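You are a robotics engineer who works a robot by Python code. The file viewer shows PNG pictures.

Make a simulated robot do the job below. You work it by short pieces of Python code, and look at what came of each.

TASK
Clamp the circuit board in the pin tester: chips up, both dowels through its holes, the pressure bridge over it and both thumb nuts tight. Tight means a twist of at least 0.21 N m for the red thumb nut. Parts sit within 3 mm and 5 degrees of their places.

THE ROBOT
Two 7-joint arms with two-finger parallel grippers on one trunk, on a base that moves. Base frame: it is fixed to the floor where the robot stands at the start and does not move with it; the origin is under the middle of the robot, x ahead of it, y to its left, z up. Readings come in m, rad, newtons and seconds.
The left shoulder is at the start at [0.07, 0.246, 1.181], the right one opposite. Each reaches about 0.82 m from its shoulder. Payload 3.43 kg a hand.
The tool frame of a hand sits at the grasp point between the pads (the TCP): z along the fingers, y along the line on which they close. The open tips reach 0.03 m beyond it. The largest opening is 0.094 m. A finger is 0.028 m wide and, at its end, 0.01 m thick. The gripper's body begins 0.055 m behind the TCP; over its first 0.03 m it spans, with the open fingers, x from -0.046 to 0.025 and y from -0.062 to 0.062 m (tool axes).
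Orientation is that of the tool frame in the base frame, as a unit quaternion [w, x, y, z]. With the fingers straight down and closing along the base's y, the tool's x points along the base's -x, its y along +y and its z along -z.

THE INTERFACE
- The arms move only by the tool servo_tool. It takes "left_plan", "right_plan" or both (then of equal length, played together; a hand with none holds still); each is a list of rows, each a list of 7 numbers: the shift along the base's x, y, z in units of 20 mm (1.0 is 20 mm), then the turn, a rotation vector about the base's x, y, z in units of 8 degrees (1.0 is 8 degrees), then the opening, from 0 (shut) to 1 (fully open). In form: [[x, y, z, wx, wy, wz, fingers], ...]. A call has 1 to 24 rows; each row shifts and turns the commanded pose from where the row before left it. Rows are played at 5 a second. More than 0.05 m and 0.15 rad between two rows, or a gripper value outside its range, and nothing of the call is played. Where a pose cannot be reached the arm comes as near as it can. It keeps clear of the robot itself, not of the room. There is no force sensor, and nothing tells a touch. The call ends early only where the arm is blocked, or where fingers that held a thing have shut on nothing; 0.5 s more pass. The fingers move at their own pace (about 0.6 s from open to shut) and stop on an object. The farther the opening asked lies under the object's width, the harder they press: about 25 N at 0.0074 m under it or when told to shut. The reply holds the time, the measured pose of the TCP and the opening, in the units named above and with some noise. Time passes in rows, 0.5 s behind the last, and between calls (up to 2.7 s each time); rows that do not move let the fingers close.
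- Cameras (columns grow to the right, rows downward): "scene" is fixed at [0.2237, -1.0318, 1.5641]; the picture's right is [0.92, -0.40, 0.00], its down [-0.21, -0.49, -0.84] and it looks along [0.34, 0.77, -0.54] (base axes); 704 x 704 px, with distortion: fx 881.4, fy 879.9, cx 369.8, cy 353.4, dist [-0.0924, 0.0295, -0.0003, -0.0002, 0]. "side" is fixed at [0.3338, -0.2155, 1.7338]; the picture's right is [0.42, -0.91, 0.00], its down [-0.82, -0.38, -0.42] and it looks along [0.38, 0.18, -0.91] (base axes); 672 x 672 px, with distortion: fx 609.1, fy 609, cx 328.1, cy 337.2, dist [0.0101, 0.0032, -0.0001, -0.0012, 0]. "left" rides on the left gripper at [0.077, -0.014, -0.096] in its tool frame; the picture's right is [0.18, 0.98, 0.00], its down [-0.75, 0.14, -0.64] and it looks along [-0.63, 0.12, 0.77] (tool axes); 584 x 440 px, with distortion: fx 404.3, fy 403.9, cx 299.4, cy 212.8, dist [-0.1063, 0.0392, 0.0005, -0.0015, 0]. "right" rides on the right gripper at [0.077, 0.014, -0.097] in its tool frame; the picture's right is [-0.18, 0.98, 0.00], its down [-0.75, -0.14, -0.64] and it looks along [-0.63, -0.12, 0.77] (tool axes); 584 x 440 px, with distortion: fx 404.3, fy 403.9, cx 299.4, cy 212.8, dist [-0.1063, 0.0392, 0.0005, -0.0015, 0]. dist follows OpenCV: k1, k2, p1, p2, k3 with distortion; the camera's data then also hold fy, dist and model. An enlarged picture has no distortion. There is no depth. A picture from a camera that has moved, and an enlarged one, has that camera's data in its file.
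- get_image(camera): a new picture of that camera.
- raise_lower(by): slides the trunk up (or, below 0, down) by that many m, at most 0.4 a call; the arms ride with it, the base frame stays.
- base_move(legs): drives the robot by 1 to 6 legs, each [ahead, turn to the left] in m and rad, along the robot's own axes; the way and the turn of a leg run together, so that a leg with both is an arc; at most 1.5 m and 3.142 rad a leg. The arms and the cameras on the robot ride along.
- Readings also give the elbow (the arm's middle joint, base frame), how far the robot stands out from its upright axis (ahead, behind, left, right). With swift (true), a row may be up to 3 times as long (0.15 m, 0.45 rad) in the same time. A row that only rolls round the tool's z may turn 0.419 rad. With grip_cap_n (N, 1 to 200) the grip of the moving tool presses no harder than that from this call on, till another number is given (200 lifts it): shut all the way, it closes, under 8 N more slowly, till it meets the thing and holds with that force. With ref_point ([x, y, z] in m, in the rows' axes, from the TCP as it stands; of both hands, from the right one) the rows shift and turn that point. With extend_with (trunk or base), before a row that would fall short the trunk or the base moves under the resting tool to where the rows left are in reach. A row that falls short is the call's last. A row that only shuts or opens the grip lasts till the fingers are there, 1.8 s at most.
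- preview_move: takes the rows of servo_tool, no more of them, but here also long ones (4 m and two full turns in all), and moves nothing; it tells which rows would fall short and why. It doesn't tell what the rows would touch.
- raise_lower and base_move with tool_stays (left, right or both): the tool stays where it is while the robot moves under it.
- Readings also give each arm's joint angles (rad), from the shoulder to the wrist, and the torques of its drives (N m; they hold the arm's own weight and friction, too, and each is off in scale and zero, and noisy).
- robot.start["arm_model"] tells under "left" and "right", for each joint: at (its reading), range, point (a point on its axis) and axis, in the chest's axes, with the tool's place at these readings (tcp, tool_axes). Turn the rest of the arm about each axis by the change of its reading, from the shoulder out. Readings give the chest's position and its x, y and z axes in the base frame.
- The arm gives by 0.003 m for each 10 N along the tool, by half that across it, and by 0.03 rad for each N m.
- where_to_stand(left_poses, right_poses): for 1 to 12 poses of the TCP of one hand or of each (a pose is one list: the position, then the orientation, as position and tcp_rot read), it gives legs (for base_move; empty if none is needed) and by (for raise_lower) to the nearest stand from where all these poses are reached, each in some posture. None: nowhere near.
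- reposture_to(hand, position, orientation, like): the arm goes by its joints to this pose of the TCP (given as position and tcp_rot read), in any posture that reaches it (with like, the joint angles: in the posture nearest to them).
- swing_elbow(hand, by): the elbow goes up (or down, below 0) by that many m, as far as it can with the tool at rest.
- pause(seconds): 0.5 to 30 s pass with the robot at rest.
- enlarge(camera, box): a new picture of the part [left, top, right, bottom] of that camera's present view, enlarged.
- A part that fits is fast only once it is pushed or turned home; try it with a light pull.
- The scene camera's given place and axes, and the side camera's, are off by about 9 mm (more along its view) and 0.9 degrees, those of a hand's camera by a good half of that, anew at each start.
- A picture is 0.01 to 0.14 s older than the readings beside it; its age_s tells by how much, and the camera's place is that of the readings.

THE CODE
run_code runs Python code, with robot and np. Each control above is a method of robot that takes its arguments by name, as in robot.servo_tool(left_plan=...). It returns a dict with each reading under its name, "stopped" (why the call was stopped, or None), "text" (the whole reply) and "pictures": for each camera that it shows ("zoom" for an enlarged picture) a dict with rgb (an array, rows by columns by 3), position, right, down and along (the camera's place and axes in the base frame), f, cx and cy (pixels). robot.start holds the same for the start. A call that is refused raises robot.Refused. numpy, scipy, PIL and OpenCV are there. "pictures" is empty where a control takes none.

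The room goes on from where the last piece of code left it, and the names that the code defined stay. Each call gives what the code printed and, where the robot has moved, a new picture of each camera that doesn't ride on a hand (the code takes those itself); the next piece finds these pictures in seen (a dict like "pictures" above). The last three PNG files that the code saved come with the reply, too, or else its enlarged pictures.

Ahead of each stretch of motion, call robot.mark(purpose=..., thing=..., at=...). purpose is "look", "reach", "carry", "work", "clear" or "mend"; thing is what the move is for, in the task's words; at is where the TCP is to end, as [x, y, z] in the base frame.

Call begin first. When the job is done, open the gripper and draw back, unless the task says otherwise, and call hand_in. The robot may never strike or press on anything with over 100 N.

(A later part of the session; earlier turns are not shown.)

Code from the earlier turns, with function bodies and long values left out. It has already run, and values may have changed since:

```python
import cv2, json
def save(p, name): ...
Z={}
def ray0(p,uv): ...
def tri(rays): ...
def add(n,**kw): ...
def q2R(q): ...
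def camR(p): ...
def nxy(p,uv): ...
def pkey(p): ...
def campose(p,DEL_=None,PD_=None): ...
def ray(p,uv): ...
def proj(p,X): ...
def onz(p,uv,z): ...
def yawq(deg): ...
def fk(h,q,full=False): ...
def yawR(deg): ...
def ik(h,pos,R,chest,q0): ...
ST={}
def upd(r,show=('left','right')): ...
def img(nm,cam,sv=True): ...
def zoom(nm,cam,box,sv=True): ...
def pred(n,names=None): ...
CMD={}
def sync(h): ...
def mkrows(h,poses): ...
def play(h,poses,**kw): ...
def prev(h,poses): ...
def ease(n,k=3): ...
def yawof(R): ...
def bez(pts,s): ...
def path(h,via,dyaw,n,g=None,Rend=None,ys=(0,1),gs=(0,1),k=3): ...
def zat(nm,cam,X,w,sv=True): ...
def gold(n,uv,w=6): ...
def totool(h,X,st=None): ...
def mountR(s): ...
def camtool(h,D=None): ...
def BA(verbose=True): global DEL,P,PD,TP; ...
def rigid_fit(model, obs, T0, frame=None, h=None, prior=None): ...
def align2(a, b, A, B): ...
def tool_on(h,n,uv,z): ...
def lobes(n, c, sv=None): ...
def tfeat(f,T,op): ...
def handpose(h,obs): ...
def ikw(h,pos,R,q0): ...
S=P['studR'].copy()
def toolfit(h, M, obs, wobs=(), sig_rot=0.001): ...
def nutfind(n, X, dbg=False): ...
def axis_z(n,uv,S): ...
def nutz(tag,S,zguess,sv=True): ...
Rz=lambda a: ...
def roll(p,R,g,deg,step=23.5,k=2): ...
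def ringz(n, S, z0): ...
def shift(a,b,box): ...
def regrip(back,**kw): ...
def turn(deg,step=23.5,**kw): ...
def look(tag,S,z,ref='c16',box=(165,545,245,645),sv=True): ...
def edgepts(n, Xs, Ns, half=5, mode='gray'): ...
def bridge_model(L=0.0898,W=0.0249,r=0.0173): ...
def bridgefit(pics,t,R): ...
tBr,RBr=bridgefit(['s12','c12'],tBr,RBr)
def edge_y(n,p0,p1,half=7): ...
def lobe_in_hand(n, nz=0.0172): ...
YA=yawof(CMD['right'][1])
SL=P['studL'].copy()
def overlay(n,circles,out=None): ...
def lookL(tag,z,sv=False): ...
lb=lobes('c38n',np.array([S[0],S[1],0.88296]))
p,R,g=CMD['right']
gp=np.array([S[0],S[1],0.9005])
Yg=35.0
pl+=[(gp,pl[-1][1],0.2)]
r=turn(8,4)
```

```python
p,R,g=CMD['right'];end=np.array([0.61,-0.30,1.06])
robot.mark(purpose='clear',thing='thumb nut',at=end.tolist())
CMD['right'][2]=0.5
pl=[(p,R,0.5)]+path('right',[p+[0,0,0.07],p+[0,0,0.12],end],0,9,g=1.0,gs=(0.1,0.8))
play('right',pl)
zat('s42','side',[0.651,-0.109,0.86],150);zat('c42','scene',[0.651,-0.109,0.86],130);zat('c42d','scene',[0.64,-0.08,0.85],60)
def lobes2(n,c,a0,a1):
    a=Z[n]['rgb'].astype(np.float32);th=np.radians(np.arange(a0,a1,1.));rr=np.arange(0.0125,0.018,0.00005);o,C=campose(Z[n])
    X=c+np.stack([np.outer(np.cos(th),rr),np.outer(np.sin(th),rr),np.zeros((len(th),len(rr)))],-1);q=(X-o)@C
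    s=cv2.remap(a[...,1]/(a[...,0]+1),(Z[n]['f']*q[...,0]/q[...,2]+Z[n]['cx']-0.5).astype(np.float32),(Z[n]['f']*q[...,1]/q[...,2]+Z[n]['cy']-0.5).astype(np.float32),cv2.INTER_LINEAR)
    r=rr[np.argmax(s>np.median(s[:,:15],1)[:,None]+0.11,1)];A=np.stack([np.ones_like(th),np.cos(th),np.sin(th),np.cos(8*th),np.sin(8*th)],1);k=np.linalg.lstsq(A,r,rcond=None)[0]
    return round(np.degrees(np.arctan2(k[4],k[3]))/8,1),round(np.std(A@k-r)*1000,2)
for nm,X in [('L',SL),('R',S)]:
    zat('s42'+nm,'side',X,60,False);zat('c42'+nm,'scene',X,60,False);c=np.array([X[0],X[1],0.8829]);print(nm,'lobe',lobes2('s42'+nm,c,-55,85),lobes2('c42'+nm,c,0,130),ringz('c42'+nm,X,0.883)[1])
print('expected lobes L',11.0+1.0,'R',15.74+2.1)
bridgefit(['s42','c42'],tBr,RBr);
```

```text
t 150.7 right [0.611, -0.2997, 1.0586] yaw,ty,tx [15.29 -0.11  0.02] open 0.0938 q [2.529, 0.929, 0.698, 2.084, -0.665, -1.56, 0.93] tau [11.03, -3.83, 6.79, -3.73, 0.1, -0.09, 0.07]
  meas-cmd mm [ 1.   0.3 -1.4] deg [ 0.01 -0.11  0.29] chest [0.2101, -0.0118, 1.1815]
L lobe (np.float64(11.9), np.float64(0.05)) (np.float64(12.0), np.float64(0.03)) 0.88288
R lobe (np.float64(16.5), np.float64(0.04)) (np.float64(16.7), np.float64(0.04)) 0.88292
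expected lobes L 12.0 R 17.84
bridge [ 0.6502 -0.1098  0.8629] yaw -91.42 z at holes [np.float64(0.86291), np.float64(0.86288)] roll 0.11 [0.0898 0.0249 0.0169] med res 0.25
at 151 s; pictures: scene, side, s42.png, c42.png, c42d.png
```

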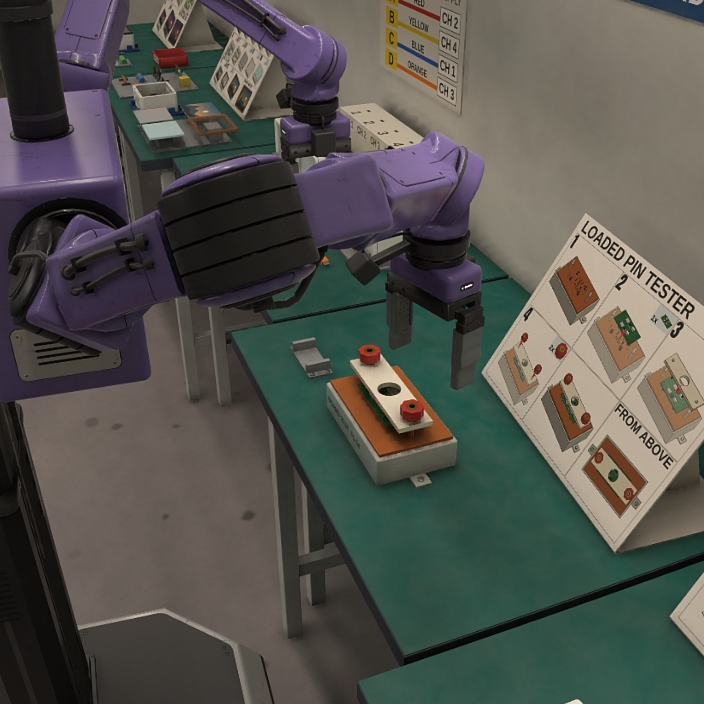

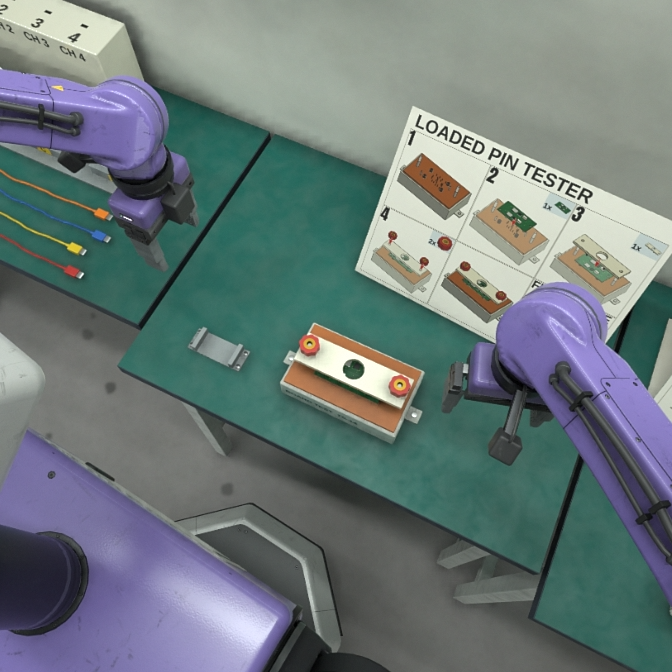

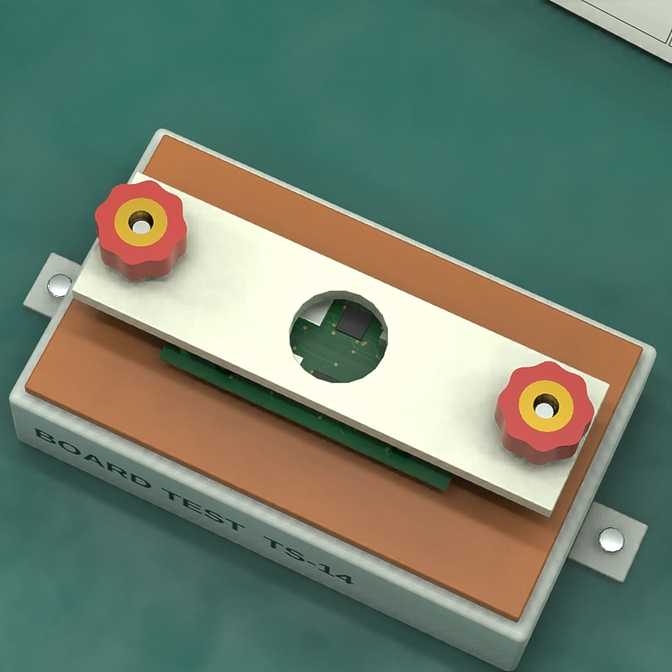

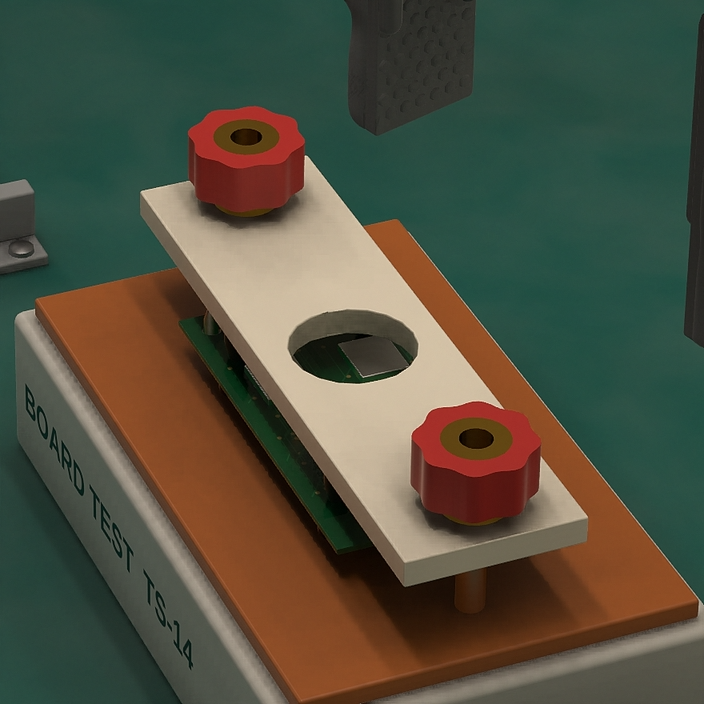

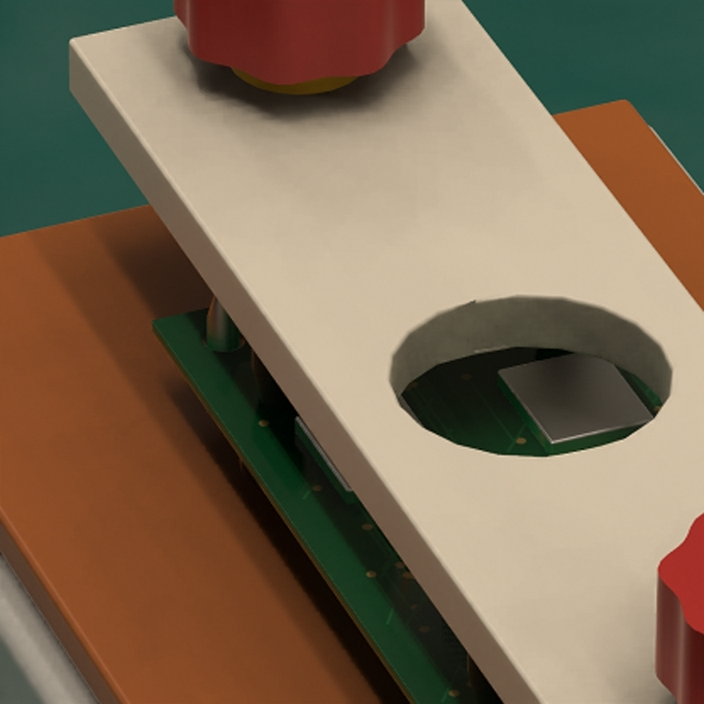

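Request:
hand_in()

```text
Handed in.
```

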